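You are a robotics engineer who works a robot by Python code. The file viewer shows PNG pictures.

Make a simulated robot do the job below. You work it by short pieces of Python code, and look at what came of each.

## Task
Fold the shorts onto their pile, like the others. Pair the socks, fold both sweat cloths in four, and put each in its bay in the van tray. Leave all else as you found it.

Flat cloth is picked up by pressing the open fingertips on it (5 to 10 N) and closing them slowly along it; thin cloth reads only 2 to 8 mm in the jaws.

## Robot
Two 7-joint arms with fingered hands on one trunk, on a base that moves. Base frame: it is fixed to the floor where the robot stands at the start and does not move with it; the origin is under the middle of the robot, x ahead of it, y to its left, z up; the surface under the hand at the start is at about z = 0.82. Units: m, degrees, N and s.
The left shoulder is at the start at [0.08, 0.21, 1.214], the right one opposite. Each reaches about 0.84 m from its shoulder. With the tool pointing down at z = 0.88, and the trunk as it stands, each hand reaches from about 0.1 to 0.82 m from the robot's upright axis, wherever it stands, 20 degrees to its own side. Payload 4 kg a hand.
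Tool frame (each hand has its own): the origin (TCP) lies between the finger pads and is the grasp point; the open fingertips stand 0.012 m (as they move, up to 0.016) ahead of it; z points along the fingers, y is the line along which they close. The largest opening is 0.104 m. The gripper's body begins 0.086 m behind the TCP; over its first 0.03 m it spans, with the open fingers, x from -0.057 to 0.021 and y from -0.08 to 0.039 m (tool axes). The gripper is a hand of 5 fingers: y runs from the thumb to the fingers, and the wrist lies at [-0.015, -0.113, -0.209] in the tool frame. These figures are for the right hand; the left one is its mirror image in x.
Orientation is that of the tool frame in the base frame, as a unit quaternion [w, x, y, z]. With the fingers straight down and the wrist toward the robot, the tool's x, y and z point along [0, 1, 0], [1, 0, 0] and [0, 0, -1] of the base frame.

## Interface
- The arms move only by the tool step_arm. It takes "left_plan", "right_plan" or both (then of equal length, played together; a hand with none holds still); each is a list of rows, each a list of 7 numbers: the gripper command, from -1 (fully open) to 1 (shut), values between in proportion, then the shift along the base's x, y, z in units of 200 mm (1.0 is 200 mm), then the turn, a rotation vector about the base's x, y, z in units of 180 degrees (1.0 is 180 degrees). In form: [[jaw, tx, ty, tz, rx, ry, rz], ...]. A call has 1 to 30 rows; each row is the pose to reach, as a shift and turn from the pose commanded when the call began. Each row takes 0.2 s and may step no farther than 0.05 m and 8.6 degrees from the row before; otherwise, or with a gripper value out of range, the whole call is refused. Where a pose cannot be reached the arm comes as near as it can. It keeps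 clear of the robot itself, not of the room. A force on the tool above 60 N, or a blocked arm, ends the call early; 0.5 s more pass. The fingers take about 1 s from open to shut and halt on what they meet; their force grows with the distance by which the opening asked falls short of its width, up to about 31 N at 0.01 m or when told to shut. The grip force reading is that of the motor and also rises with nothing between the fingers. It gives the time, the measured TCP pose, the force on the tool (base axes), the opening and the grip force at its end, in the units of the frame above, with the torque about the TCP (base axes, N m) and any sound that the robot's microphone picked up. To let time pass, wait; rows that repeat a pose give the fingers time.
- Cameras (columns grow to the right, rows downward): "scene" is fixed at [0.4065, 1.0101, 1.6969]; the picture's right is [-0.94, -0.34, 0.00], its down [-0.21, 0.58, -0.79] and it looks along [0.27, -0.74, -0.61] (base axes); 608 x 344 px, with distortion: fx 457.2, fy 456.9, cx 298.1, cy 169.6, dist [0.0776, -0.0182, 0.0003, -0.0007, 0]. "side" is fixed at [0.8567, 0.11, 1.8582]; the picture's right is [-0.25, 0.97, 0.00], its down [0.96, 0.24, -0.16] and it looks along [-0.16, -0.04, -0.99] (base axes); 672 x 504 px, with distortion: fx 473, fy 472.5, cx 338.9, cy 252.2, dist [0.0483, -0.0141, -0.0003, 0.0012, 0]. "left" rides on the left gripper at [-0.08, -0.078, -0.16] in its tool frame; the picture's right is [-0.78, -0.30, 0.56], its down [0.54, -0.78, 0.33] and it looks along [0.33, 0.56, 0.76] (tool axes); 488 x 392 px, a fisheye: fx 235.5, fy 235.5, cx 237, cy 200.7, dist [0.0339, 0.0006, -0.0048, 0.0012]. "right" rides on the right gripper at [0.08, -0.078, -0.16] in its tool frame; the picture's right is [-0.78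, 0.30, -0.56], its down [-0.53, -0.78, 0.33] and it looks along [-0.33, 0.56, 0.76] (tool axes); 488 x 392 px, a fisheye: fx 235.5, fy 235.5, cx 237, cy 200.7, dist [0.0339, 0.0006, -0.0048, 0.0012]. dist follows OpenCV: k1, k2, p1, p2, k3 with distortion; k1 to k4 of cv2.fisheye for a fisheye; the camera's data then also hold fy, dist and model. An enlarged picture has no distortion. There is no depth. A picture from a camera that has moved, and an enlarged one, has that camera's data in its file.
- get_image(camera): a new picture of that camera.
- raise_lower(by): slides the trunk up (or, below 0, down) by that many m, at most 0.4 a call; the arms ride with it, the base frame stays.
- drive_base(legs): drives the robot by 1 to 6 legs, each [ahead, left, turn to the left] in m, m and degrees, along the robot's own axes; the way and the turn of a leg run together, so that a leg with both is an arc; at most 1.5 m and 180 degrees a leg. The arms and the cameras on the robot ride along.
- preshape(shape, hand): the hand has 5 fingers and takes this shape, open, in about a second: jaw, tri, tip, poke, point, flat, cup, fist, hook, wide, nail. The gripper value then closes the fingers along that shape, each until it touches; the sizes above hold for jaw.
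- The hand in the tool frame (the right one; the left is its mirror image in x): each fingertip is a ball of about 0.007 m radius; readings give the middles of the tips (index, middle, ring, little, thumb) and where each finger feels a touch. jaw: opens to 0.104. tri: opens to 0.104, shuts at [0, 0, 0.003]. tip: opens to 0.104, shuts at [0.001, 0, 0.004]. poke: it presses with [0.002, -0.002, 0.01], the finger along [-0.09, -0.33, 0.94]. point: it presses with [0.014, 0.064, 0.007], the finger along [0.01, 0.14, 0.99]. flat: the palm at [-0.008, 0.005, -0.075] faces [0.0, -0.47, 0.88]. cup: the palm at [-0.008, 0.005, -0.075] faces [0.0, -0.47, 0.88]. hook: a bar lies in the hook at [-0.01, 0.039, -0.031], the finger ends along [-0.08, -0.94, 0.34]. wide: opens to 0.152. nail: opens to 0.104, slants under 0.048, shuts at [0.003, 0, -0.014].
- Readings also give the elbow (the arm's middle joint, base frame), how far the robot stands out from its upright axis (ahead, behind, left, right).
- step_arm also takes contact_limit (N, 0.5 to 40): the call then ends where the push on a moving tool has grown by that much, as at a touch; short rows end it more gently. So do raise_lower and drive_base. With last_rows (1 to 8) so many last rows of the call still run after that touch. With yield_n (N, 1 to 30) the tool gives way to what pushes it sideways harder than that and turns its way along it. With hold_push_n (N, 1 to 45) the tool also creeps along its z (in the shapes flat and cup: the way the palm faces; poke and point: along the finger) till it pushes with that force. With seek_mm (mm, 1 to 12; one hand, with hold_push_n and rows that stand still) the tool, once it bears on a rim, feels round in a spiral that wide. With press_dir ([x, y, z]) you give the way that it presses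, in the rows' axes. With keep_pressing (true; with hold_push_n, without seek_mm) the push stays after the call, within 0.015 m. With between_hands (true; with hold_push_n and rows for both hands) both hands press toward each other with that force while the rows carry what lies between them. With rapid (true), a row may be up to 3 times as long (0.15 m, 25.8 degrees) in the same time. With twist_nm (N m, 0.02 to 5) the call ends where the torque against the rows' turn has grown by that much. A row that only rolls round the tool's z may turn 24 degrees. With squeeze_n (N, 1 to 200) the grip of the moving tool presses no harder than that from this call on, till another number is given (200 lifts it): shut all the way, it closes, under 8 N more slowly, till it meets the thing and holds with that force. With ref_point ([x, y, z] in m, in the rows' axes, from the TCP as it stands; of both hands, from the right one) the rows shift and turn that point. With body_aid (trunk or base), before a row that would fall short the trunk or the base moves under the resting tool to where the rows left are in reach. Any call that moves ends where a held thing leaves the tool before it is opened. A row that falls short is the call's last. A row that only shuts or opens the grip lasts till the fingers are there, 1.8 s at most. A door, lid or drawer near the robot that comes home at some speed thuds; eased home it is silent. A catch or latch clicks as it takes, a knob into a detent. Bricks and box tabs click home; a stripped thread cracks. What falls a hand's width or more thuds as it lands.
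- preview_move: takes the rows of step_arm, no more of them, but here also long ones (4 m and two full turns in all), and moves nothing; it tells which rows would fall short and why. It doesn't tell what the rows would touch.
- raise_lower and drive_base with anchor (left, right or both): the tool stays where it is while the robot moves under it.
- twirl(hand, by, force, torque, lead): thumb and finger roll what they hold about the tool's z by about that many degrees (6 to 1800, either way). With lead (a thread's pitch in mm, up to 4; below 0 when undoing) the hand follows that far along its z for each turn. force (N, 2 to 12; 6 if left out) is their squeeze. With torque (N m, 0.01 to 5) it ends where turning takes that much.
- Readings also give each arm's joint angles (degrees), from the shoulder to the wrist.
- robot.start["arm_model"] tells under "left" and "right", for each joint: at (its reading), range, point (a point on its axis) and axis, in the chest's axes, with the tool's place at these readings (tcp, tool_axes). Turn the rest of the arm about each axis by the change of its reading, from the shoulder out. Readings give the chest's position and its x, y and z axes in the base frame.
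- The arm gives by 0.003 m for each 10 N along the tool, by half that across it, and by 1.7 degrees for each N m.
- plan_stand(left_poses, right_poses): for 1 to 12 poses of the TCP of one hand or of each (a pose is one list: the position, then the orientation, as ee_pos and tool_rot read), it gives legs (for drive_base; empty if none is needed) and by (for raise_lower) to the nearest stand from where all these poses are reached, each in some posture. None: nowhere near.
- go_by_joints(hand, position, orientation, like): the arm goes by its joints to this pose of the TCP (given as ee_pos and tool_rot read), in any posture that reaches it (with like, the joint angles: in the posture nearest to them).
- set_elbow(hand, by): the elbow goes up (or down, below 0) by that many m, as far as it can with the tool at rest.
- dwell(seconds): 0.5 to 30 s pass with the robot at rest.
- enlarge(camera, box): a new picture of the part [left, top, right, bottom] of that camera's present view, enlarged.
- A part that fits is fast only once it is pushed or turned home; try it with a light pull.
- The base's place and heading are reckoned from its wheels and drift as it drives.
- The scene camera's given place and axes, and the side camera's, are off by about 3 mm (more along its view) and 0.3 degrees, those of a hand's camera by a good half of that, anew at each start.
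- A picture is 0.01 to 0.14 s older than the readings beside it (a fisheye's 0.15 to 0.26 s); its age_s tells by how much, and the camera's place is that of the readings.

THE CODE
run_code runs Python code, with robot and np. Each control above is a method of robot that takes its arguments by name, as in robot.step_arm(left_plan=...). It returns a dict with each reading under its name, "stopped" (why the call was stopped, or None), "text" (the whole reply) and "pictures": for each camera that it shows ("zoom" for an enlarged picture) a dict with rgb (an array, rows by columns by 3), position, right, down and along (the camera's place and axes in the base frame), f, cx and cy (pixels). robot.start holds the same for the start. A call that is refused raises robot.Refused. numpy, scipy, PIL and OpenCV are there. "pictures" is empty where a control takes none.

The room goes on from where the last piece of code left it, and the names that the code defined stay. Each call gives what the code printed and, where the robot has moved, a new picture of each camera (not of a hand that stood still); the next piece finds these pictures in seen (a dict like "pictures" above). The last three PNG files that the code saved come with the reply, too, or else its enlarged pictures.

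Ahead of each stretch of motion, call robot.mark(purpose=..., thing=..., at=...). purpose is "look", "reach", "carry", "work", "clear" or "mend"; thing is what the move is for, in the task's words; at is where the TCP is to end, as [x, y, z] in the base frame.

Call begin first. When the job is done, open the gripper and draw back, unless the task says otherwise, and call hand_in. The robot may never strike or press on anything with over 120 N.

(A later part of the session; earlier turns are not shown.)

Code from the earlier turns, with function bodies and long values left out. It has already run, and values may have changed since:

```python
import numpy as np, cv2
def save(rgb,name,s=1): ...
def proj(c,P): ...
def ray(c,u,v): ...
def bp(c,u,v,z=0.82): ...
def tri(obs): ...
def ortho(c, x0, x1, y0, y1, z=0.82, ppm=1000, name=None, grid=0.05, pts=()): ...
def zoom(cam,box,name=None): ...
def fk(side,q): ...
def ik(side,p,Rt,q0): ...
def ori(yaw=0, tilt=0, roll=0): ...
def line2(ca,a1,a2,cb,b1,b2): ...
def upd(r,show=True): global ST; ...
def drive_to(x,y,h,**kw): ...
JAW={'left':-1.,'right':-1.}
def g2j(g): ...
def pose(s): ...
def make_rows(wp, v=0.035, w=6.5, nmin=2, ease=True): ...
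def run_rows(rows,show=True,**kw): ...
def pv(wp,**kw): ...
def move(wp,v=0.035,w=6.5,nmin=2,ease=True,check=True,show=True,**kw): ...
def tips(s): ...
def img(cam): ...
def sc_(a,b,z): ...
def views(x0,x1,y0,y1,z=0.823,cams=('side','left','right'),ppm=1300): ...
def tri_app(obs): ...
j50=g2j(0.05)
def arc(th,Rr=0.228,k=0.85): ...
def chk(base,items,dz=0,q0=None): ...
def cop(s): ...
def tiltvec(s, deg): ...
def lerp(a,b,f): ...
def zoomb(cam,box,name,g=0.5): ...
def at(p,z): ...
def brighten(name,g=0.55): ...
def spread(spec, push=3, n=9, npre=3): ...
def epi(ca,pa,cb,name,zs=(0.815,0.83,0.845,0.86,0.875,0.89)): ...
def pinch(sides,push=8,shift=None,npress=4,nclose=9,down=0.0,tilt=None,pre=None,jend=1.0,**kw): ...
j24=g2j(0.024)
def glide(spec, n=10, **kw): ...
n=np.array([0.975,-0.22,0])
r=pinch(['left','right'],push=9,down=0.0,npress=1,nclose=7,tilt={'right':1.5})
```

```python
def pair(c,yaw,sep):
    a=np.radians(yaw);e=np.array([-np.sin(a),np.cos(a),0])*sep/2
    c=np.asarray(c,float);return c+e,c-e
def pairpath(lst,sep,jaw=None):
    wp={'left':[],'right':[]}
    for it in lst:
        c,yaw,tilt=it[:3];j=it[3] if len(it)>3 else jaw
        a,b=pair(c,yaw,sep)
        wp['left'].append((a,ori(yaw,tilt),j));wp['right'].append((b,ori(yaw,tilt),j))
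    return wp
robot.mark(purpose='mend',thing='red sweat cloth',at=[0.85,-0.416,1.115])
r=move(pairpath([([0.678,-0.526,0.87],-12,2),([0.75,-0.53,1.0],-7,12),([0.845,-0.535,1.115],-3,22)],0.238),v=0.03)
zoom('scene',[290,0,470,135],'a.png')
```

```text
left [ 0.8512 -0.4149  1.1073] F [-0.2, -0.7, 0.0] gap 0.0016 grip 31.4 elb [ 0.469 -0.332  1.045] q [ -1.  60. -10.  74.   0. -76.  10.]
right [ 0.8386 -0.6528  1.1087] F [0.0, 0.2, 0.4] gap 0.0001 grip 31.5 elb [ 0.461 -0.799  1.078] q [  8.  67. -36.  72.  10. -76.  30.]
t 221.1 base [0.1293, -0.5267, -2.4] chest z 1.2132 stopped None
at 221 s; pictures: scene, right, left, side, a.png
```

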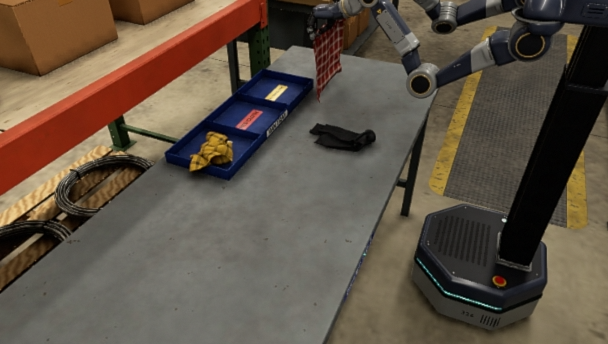

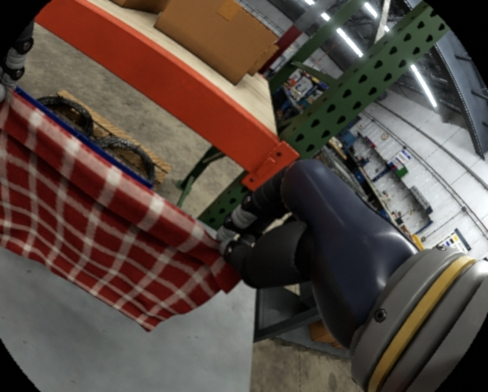

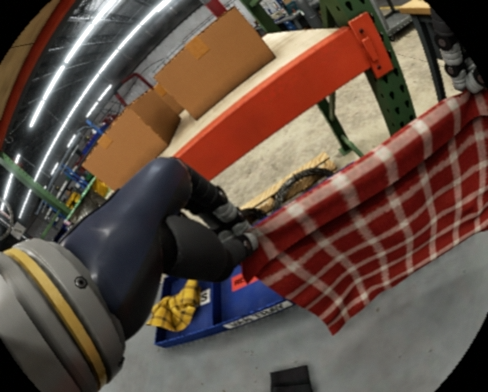

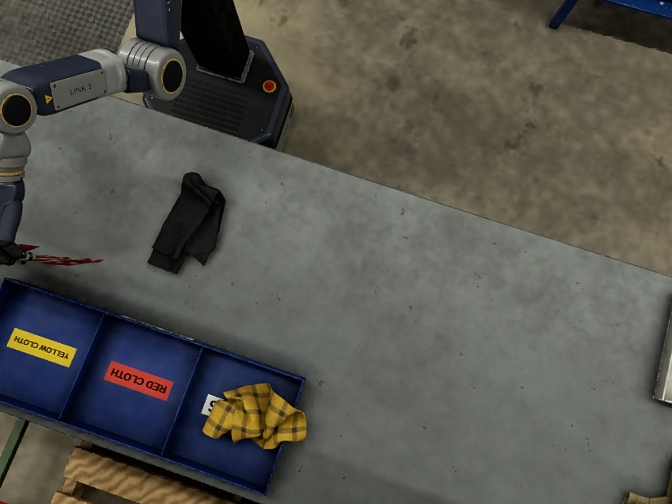

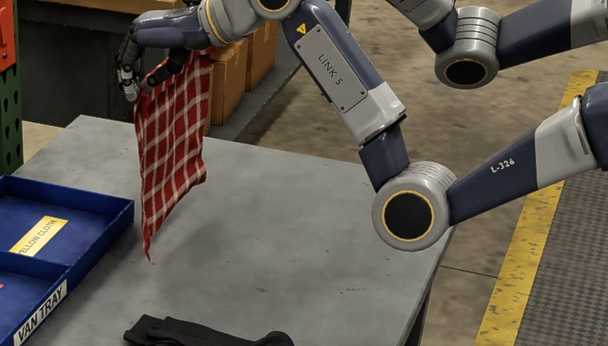

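```python
robot.mark(purpose='mend',thing='red sweat cloth',at=[0.576,-0.405,0.84])
r=move(pairpath([([0.80,-0.533,1.06],-3,20),([0.68,-0.528,0.94],-3,15),([0.60,-0.525,0.868],-3,12),([0.57,-0.524,0.845],-3,10)],0.238),v=0.025)
views(0.45,0.95,-0.8,-0.3,0.821,['side','left','right'],1500)
```

```text
left [ 0.5736 -0.4053  0.8465] F [-0.6, -0.9, 0.0] gap 0.0002 grip 30.6 elb [ 0.158 -0.315  0.92 ] q [  0.  -8. -13. 117. -12. -62.  12.]
right [ 0.5629 -0.6426  0.8443] F [-0.6, 0.1, -0.5] gap 0.0001 grip 30.6 elb [ 0.143 -0.722  0.918] q [ 32.  -9. -52. 114. -22. -63.  19.]
t 225.0 base [0.1293, -0.5267, -2.4] chest z 1.2126 stopped None
at 225 s; pictures: scene, right, left, side, o1.png, o2.png, o3.png
```

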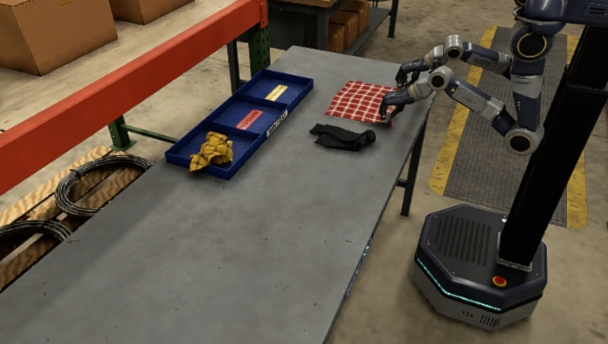

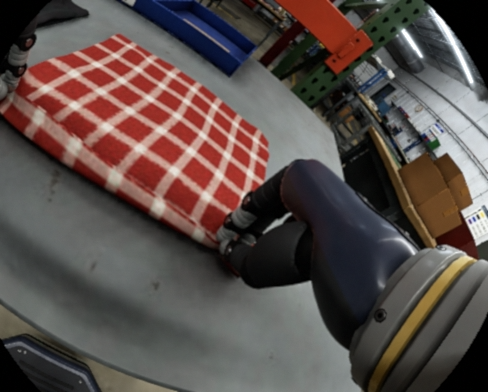

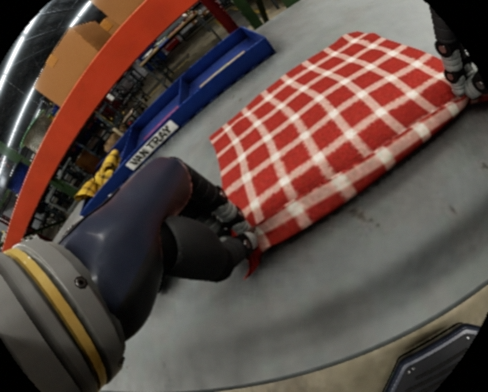

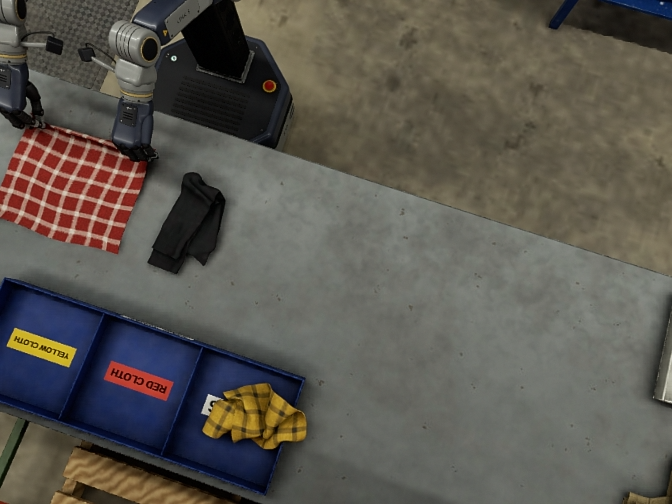

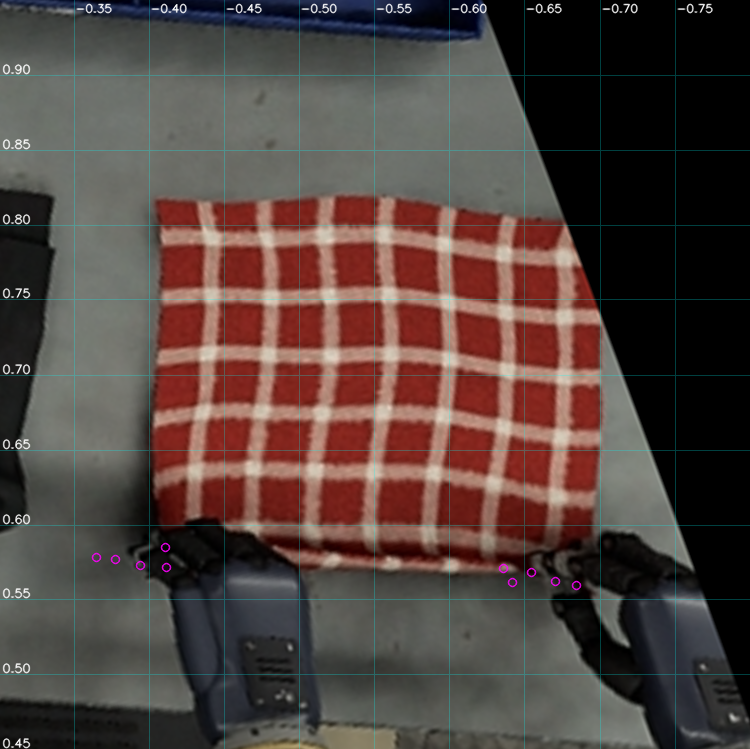

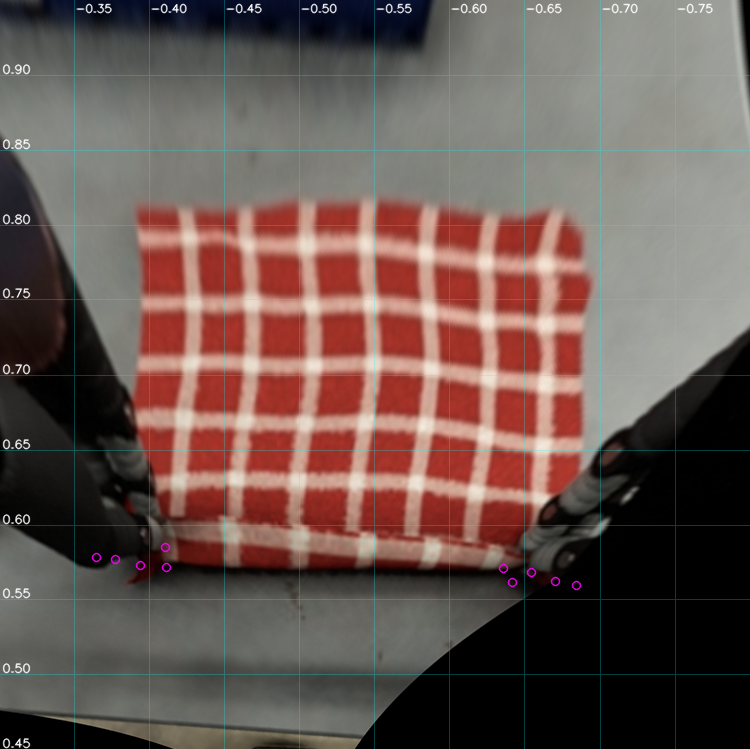

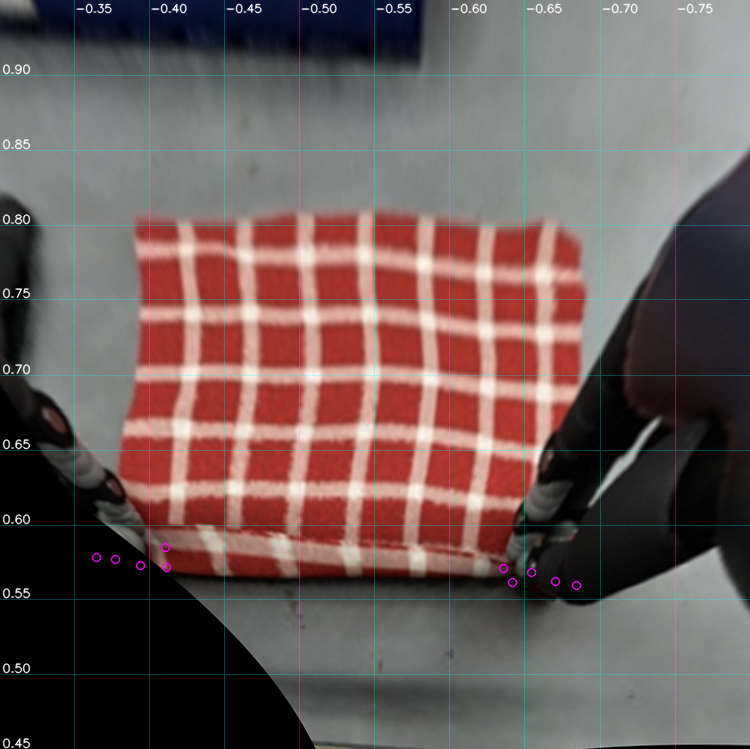

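```python
l0=pose('left')[0];r0=pose('right')[0]
pL=np.array([0.667,-0.420,0.840]);pR=np.array([0.649,-0.656,0.840])
robot.mark(purpose='reach',thing='red sweat cloth',at=[0.667,-0.42,0.84])
def rel(p0,p1): return [(p0+[-0.004,0,0.003],ori(-3,9),j24),(p0+[0.0,0,0.02],ori(-3,7),j50),(lerp(p0,p1,0.45)+[0,0,0.035],ori(-3.5,4),j50),(p1+[-0.012,0,0.02],ori(-4,1),j50),(p1,ori(-4,0.6),j50)]
r=move({'left':rel(l0,pL),'right':rel(r0,pR)},v=0.022)
print(tips('left'),tips('right'))
views(0.48,0.88,-0.75,-0.33,0.821,['side','left','right'],2000)
```

```text
left [ 0.6695 -0.4201  0.839 ] F [0.0, 0.3, -0.1] gap 0.0502 grip 0.1 elb [ 0.293 -0.316  0.919] q [ -0.  18. -13.  94.  -4. -74.  12.]
right [ 0.6485 -0.6553  0.8409] F [0.2, -0.5, -0.3] gap 0.0505 grip 0.1 elb [ 0.294 -0.806  0.934] q [ 25.  24. -53.  95.  -1. -77.  32.]
t 227.2 base [0.1293, -0.5267, -2.4] chest z 1.2127 stopped None
[[ 0.70248617 -0.42835966  0.83447559]
 [ 0.70240836 -0.41091809  0.83546836]
 [ 0.70353644 -0.39445805  0.83937531]
 [ 0.70623171 -0.38030754  0.85090131]
 [ 0.63633244 -0.41753769  0.83562395]] [[ 0.68041163 -0.65140449  0.83738246]
 [ 0.68018799 -0.66843405  0.83705966]
 [ 0.67888723 -0.68416256  0.84201767]
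 [ 0.6797299  -0.69951849  0.8539015 ]
 [ 0.61554061 -0.65262679  0.83807293]]
at 227 s; pictures: scene, right, left, side, o1.png, o2.png, o3.png
```

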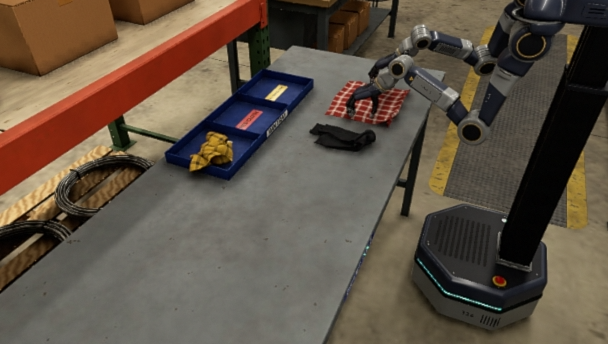

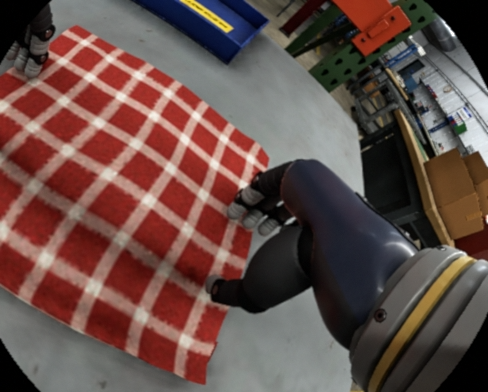

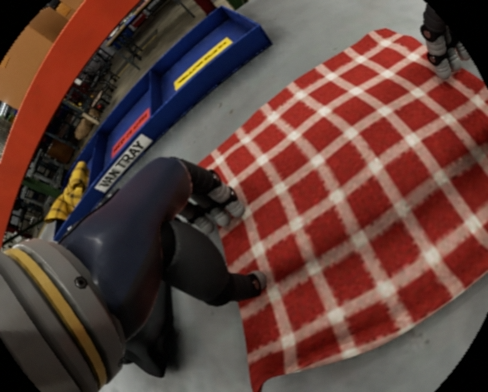

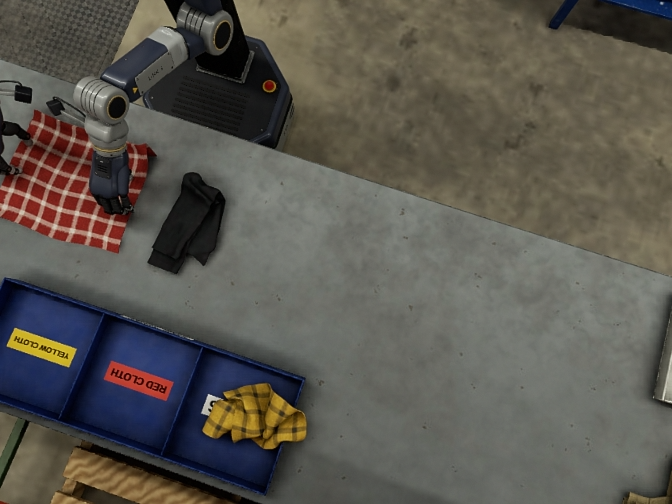

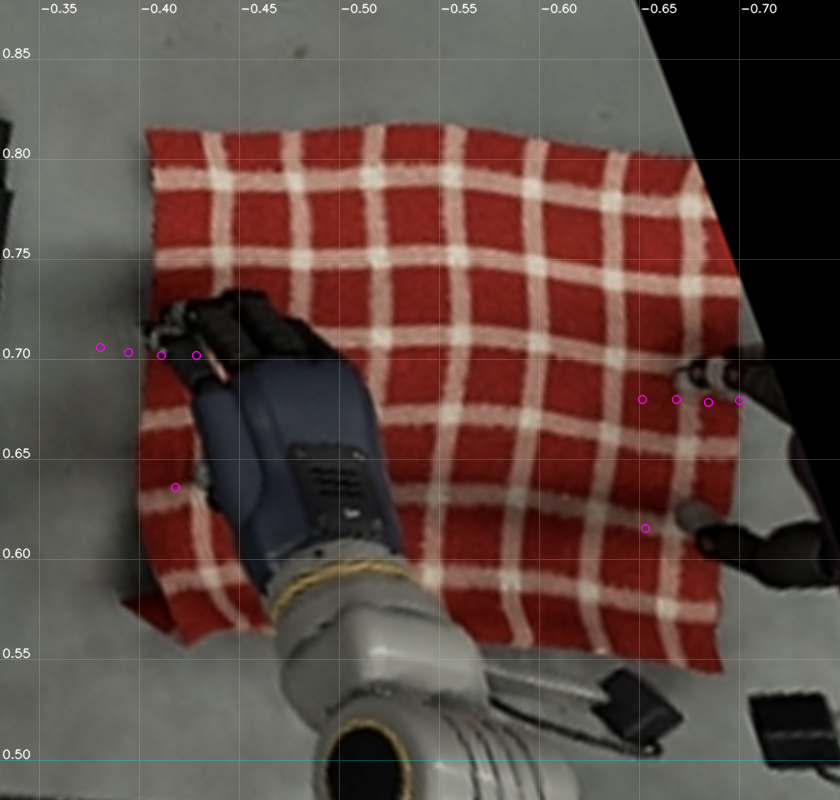

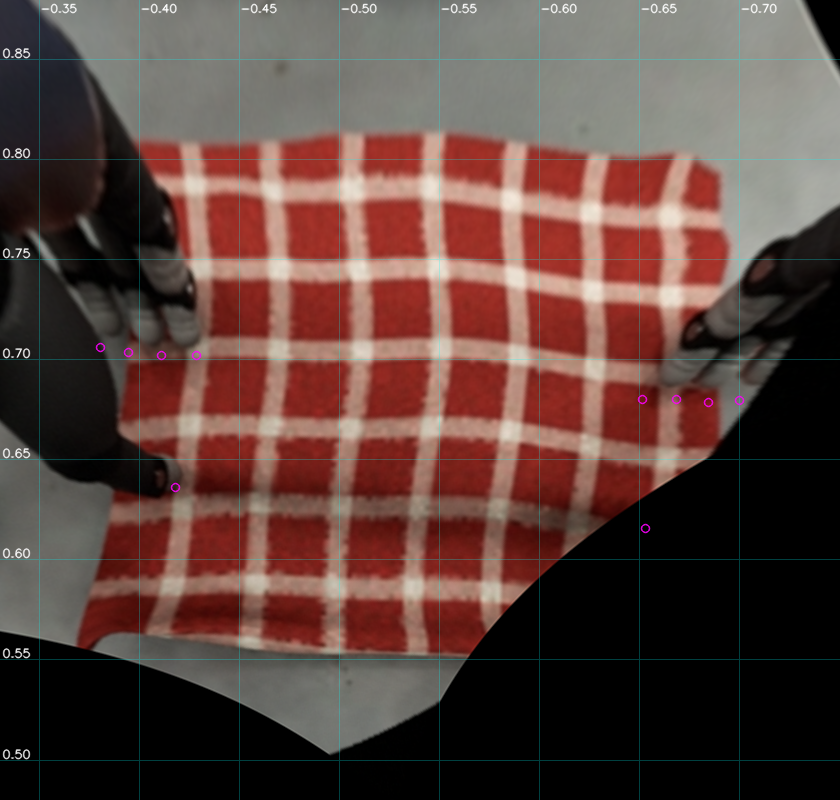

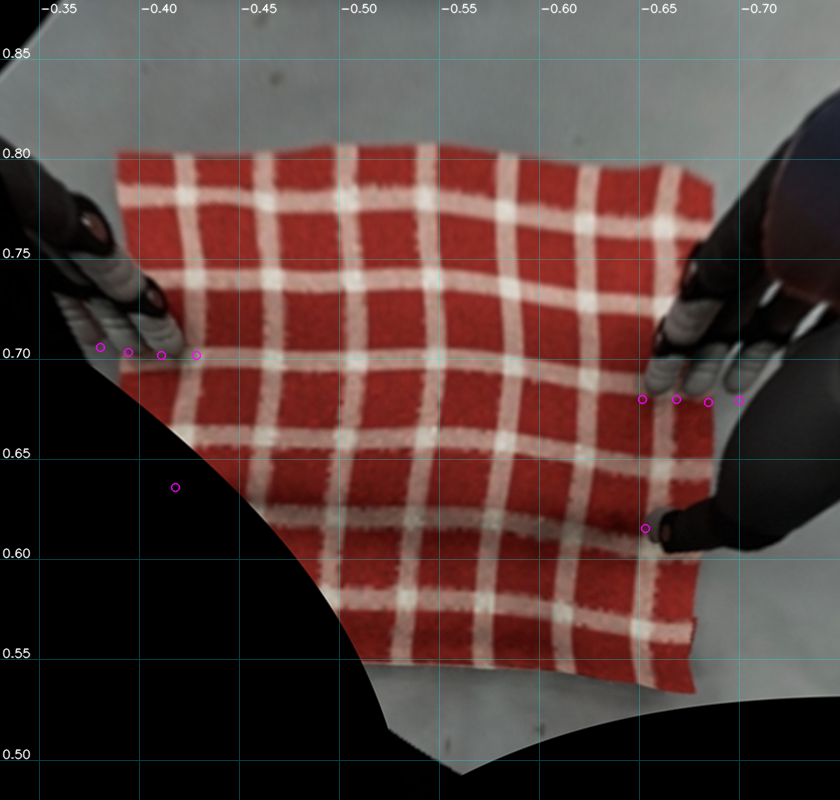

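```python
robot.mark(purpose='work',thing='red sweat cloth',at=[0.665,-0.42,0.832])
def pinch2(sides,**kw):
    r=pinch(sides,**kw)
    if r['stopped'] and 'left the tool' in r['stopped']:
        for s in sides: JAW[s]=min(1,g2j(r[s+'_finger_gap'])+0.02)
        r=pinch(sides,push=kw.get('push',8)+1,npress=1,nclose=6,down=0.0)
    return r
r=pinch2(['left','right'],push=8,down=0.003,pre={'left':[-0.005,-0.002,0],'right':[-0.004,0.001,0]},nclose=8)
print(tips('left'),tips('right'))
views(0.48,0.88,-0.75,-0.33,0.821,['side','left','right'],2000)
```

```text
left [ 0.6645 -0.4229  0.8318] F [0.0, 1.5, 10.7] gap 0.0067 grip 31.3 elb [ 0.282 -0.321  0.916] q [ -0.  16. -13.  94.  -4. -72.  13.]
right [ 0.6462 -0.6556  0.8315] F [-0.2, -0.4, 9.6] gap 0.0078 grip 31.0 elb [ 0.287 -0.801  0.927] q [ 25.  22. -53.  95.  -2. -75.  32.]
t 230.9 base [0.1293, -0.5267, -2.4] chest z 1.2113 stopped None
[[ 0.6752365  -0.43331896  0.82893767]
 [ 0.67239863 -0.41278953  0.83033371]
 [ 0.67452957 -0.39578013  0.83247831]
 [ 0.67570966 -0.38067097  0.8435142 ]
 [ 0.66547315 -0.42616455  0.83264598]] [[ 0.65746485 -0.65200449  0.82846101]
 [ 0.65621886 -0.66725336  0.83026644]
 [ 0.651513   -0.68325483  0.83189057]
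 [ 0.65208878 -0.69752674  0.84424051]
 [ 0.64761287 -0.6548991   0.83323278]]
at 231 s; pictures: scene, right, left, side, o1.png, o2.png, o3.png
```

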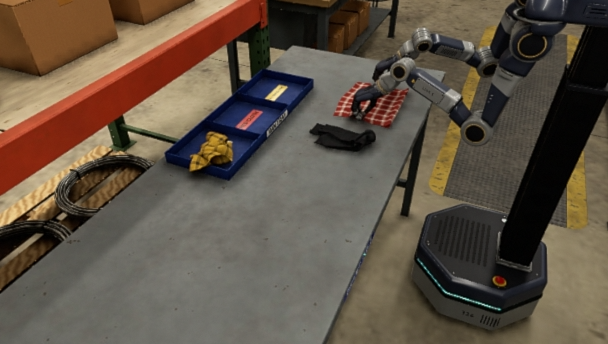

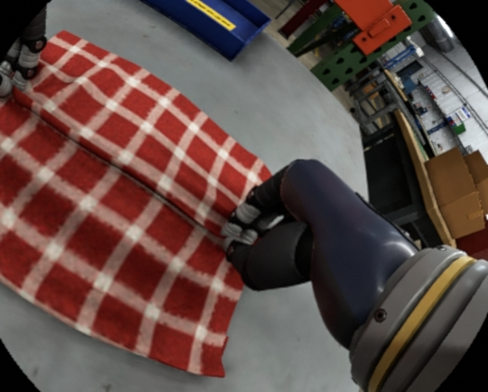

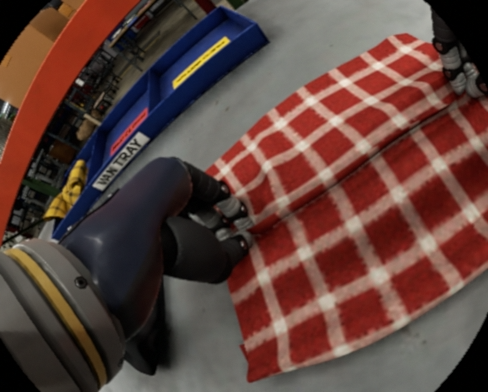

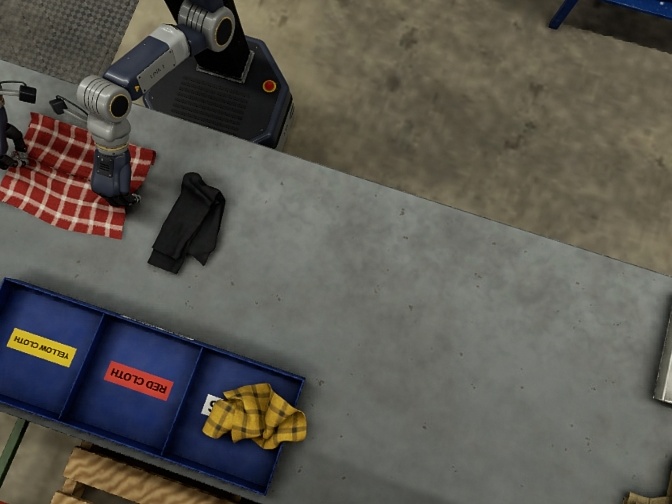

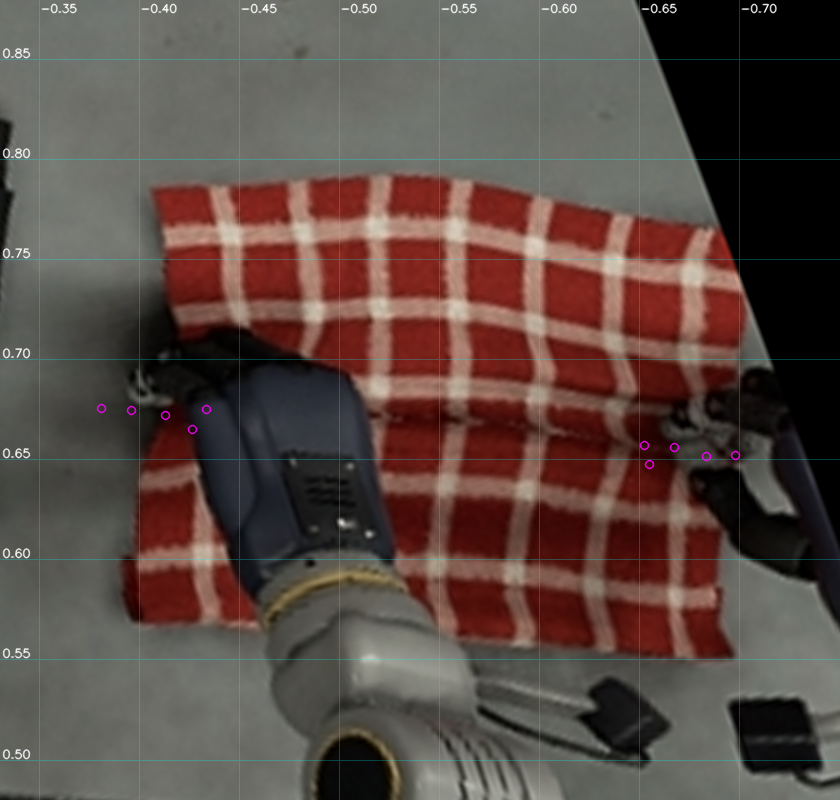

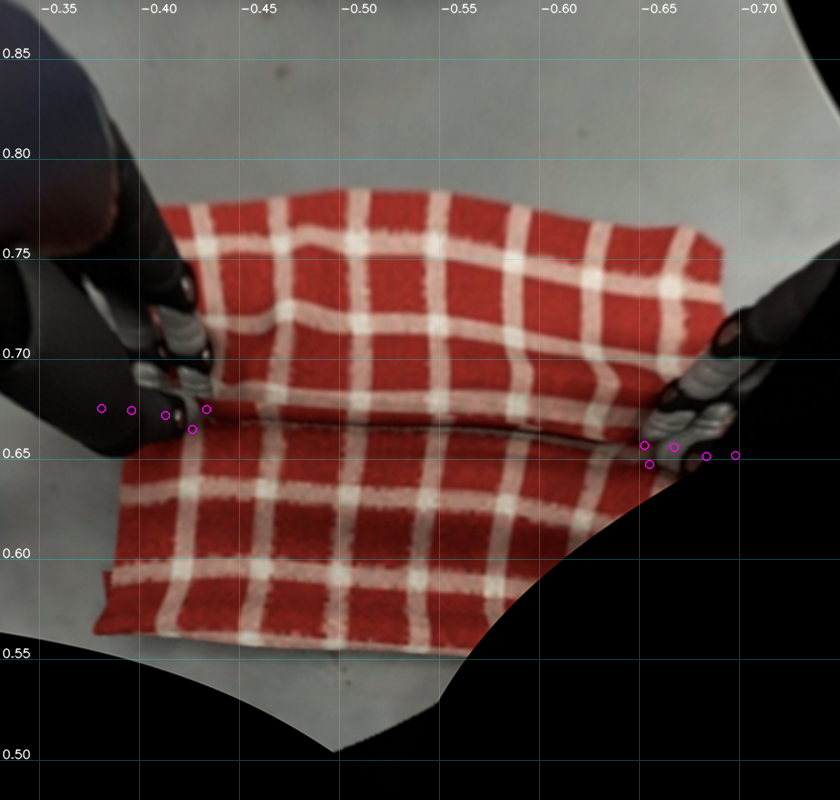

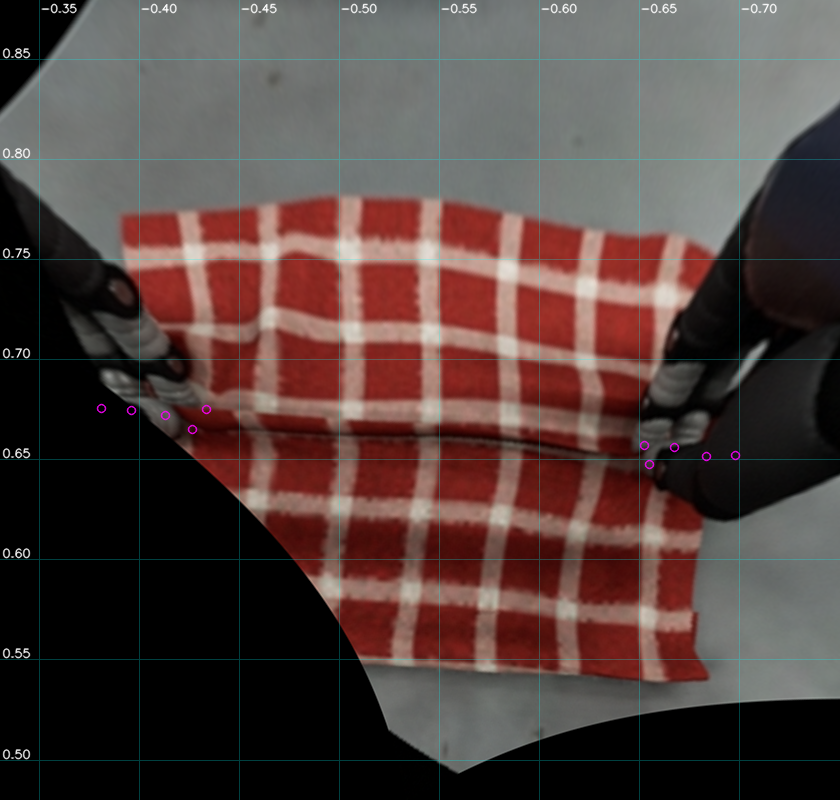

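```python
robot.mark(purpose='mend',thing='red sweat cloth',at=[0.652,-0.421,0.84])
rows={}
for s in ['left','right']:
    l=[[1+(j50-1)*(i+1)/5,0,0,0,0,0,0] for i in range(5)]+[[j50,0,0,0,0,0,0]]*2+[[j50,0,0,0.006/0.2,0,0,0],[j50,-0.006/0.2,0,0.011/0.2,0,0,0],[j50,-0.014/0.2,0,0.011/0.2,0,0,0]]
    rows[s+'_plan']=[[float(x) for x in q] for q in l]
r=run_rows(rows)
print(tips('left'),tips('right'))
views(0.48,0.88,-0.75,-0.33,0.821,['side','left','right'],2000)
```

```text
left [ 0.6499 -0.4235  0.8371] F [0.0, -0.3, 0.9] gap 0.0484 grip 0.1 elb [ 0.274 -0.321  0.915] q [ -1.  14. -13.  98.  -5. -75.  13.]
right [ 0.6315 -0.6545  0.8383] F [0.0, 0.3, 0.4] gap 0.046 grip 0.2 elb [ 0.274 -0.798  0.928] q [ 26.  20. -53.  98.  -3. -78.  31.]
t 236.7 base [0.1292, -0.5267, -2.4] chest z 1.2122 stopped None
[[ 0.68116397 -0.43178924  0.83369079]
 [ 0.68264193 -0.41565145  0.83352564]
 [ 0.68480926 -0.39756122  0.83667149]
 [ 0.68742763 -0.38442938  0.84931898]
 [ 0.61672918 -0.42108432  0.83357847]] [[ 0.66306219 -0.64986679  0.83489096]
 [ 0.66280411 -0.66739426  0.83442048]
 [ 0.6625272  -0.68431411  0.83884902]
 [ 0.66182244 -0.69888986  0.85076836]
 [ 0.59900005 -0.65245444  0.83518412]]
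at 237 s; pictures: scene, right, left, side, o1.png, o2.png, o3.png
```

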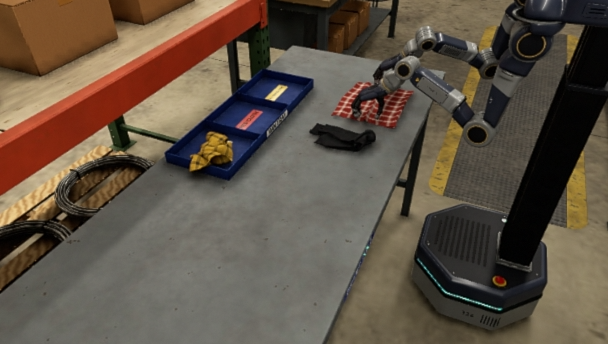

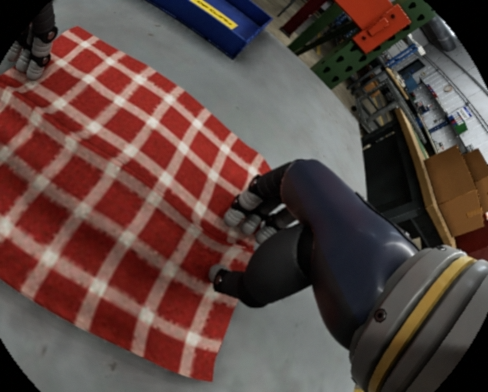

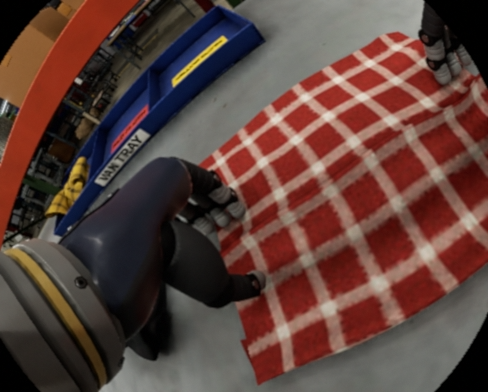

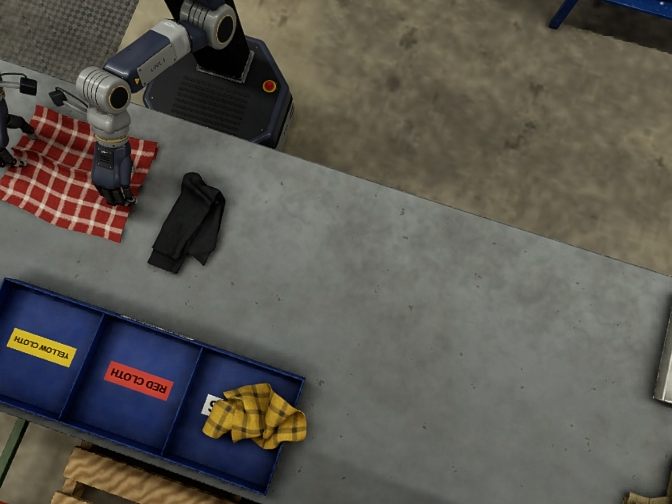

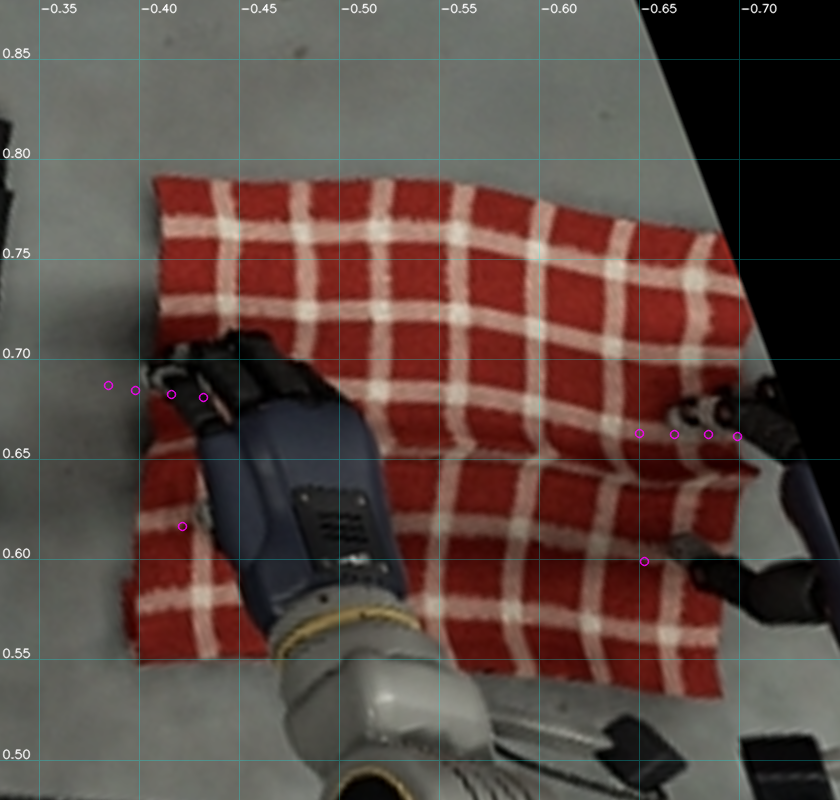

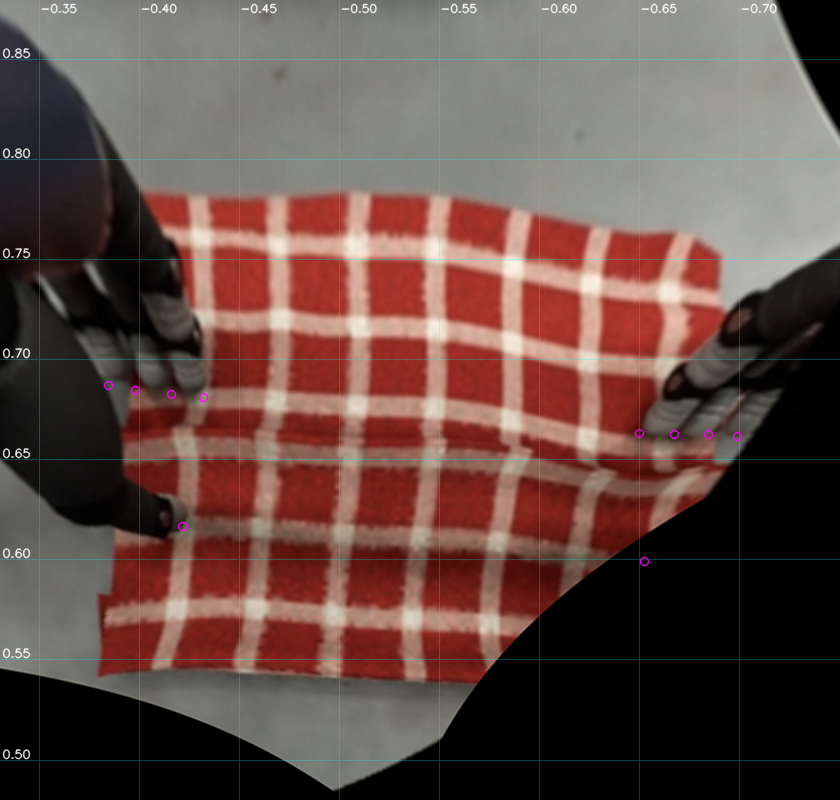

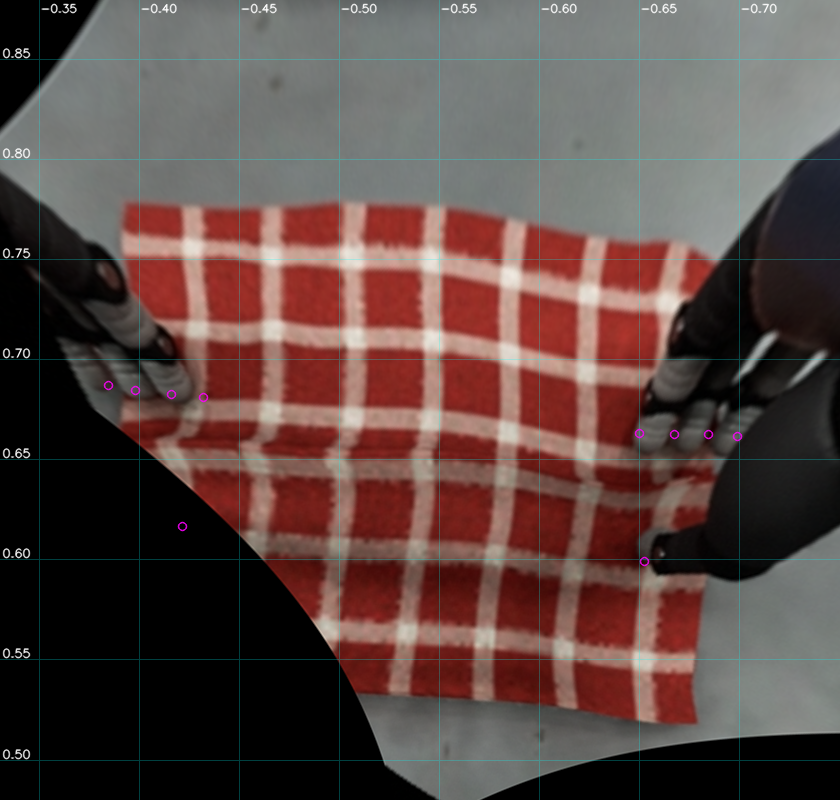

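```python
robot.mark(purpose='work',thing='red sweat cloth',at=[0.638,-0.423,0.832])
rows={'left_plan':[[float(j50),-0.012/0.2,0,0.001/0.2,0,0,0]],'right_plan':[[float(j50),-0.020/0.2,0,0.0,0,0,0]]}
r=run_rows(rows)
r=pinch2(['left','right'],push=8,down=0.002,npress=3,nclose=8)
print(tips('left'),tips('right'))
views(0.48,0.88,-0.75,-0.33,0.821,['side','left','right'],2000)
```

```text
left [ 0.6379 -0.4232  0.8391] F [0.0, 0.9, -0.1] gap 0.049 grip 0.0 elb [ 0.265 -0.32   0.915] q [ -1.  12. -13. 100.  -6. -76.  13.]
right [ 0.6117 -0.6536  0.8369] F [0.3, -0.2, 0.4] gap 0.0485 grip 0.1 elb [ 0.252 -0.79   0.921] q [ 28.  15. -54. 102.  -6. -78.  30.]
t 237.5 base [0.1293, -0.5267, -2.4] chest z 1.2122 stopped None
left [ 0.6395 -0.423   0.8313] F [-0.3, -0.6, 8.4] gap 0.0066 grip 30.9 elb [ 0.262 -0.321  0.916] q [ -1.  12. -13.  99.  -6. -73.  13.]
right [ 0.6115 -0.6533  0.8315] F [1.4, 3.6, 7.1] gap 0.0085 grip 30.7 elb [ 0.247 -0.788  0.918] q [ 28.  14. -54. 102.  -6. -76.  30.]
t 241.2 base [0.1293, -0.5267, -2.4] chest z 1.2111 stopped None
[[ 0.64910186 -0.43487587  0.82816027]
 [ 0.64751439 -0.41291466  0.83011866]
 [ 0.6494882  -0.39650609  0.83107929]
 [ 0.6513969  -0.38045402  0.84334297]
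 [ 0.63845107 -0.42684021  0.83089681]] [[ 0.62327993 -0.64931966  0.82856229]
 [ 0.62274377 -0.66532192  0.82876301]
 [ 0.6177056  -0.68050586  0.83106187]
 [ 0.61758954 -0.69654772  0.84357527]
 [ 0.61135282 -0.6549948   0.83269833]]
at 242 s; pictures: scene, right, left, side, o1.png, o2.png, o3.png
```

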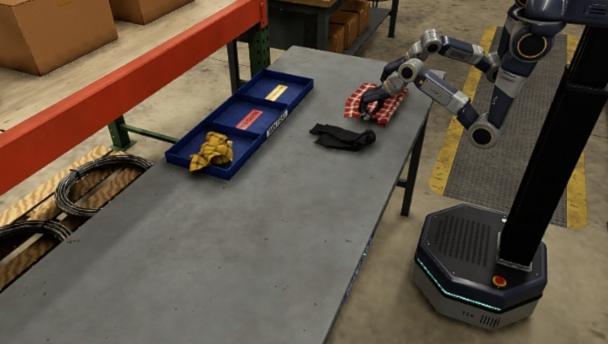

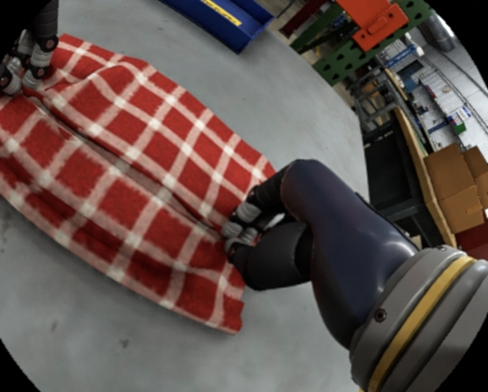

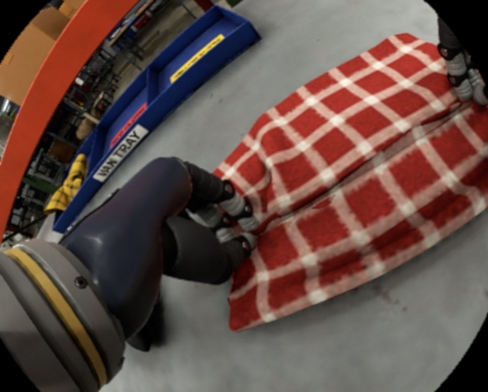

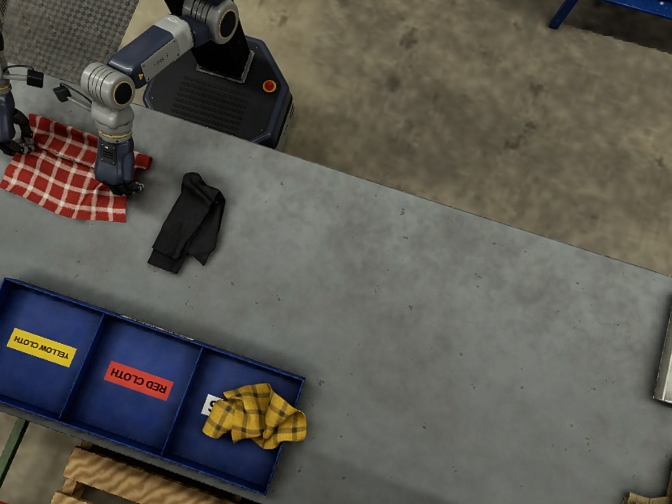

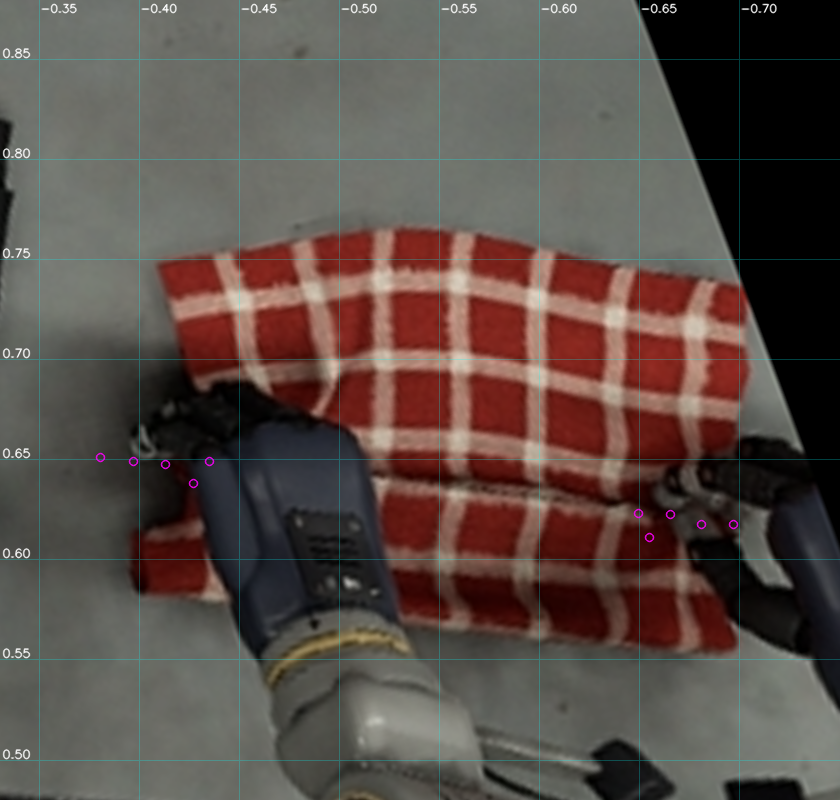

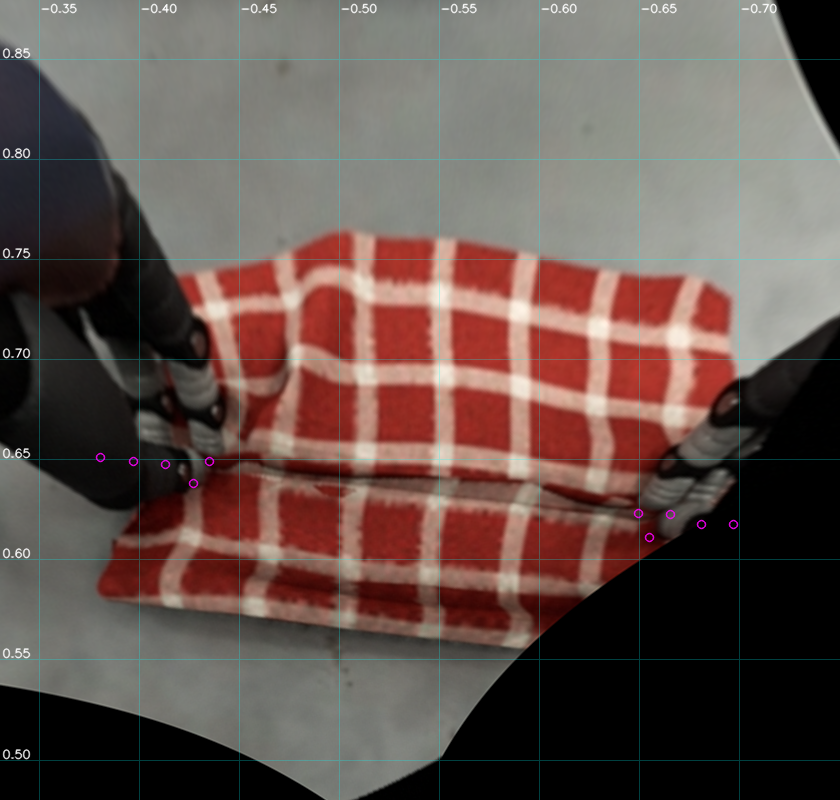

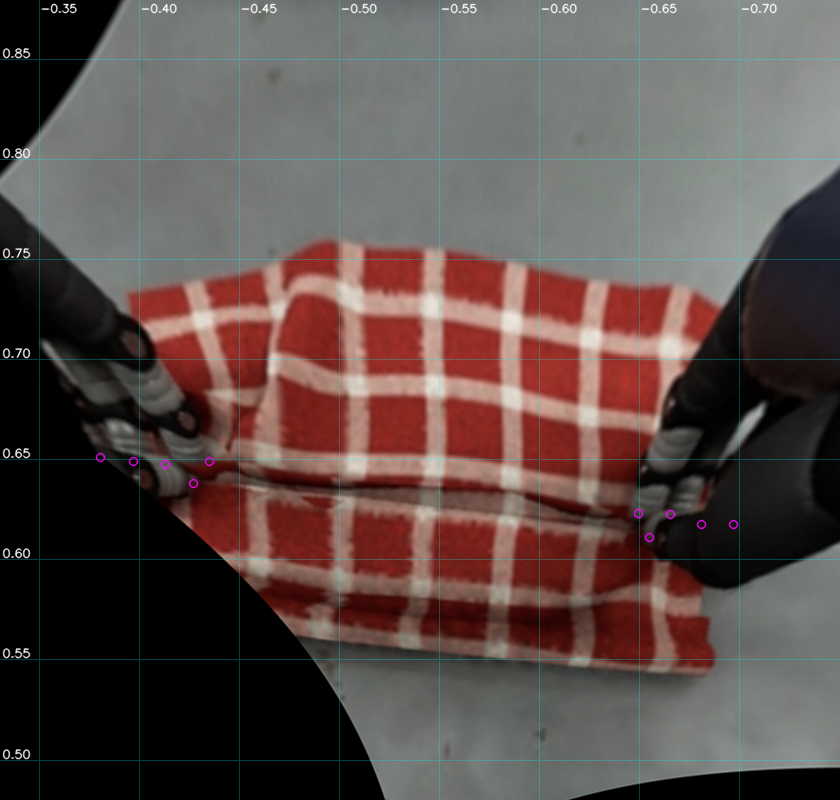

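```python
robot.mark(purpose='work',thing='red sweat cloth',at=[0.745,-0.422,0.97])
r=move(pairpath([([0.632,-0.538,0.87],-6.5,1),([0.67,-0.538,0.94],-5,6),([0.738,-0.538,0.972],-3,12)],0.236),v=0.025)
zoom('scene',[310,30,450,135],'a.png');zoom('left',[200,60,488,391],'b.png');zoom('right',[0,60,288,391],'c.png')
```

```text
left [ 0.7437 -0.4203  0.9669] F [0.2, -2.3, 0.1] gap 0.002 grip 31.1 elb [ 0.375 -0.326  0.952] q [ -1.  34. -11.  94.  -3. -80.  12.]
right [ 0.7313 -0.6556  0.9682] F [1.0, 3.0, 0.5] gap 0.0044 grip 31.1 elb [ 0.382 -0.816  0.983] q [ 16.  43. -44.  92.   5. -81.  33.]
t 244.0 base [0.1293, -0.5267, -2.4] chest z 1.2119 stopped None
at 244 s; pictures: scene, right, left, side, a.png, b.png, c.png
```

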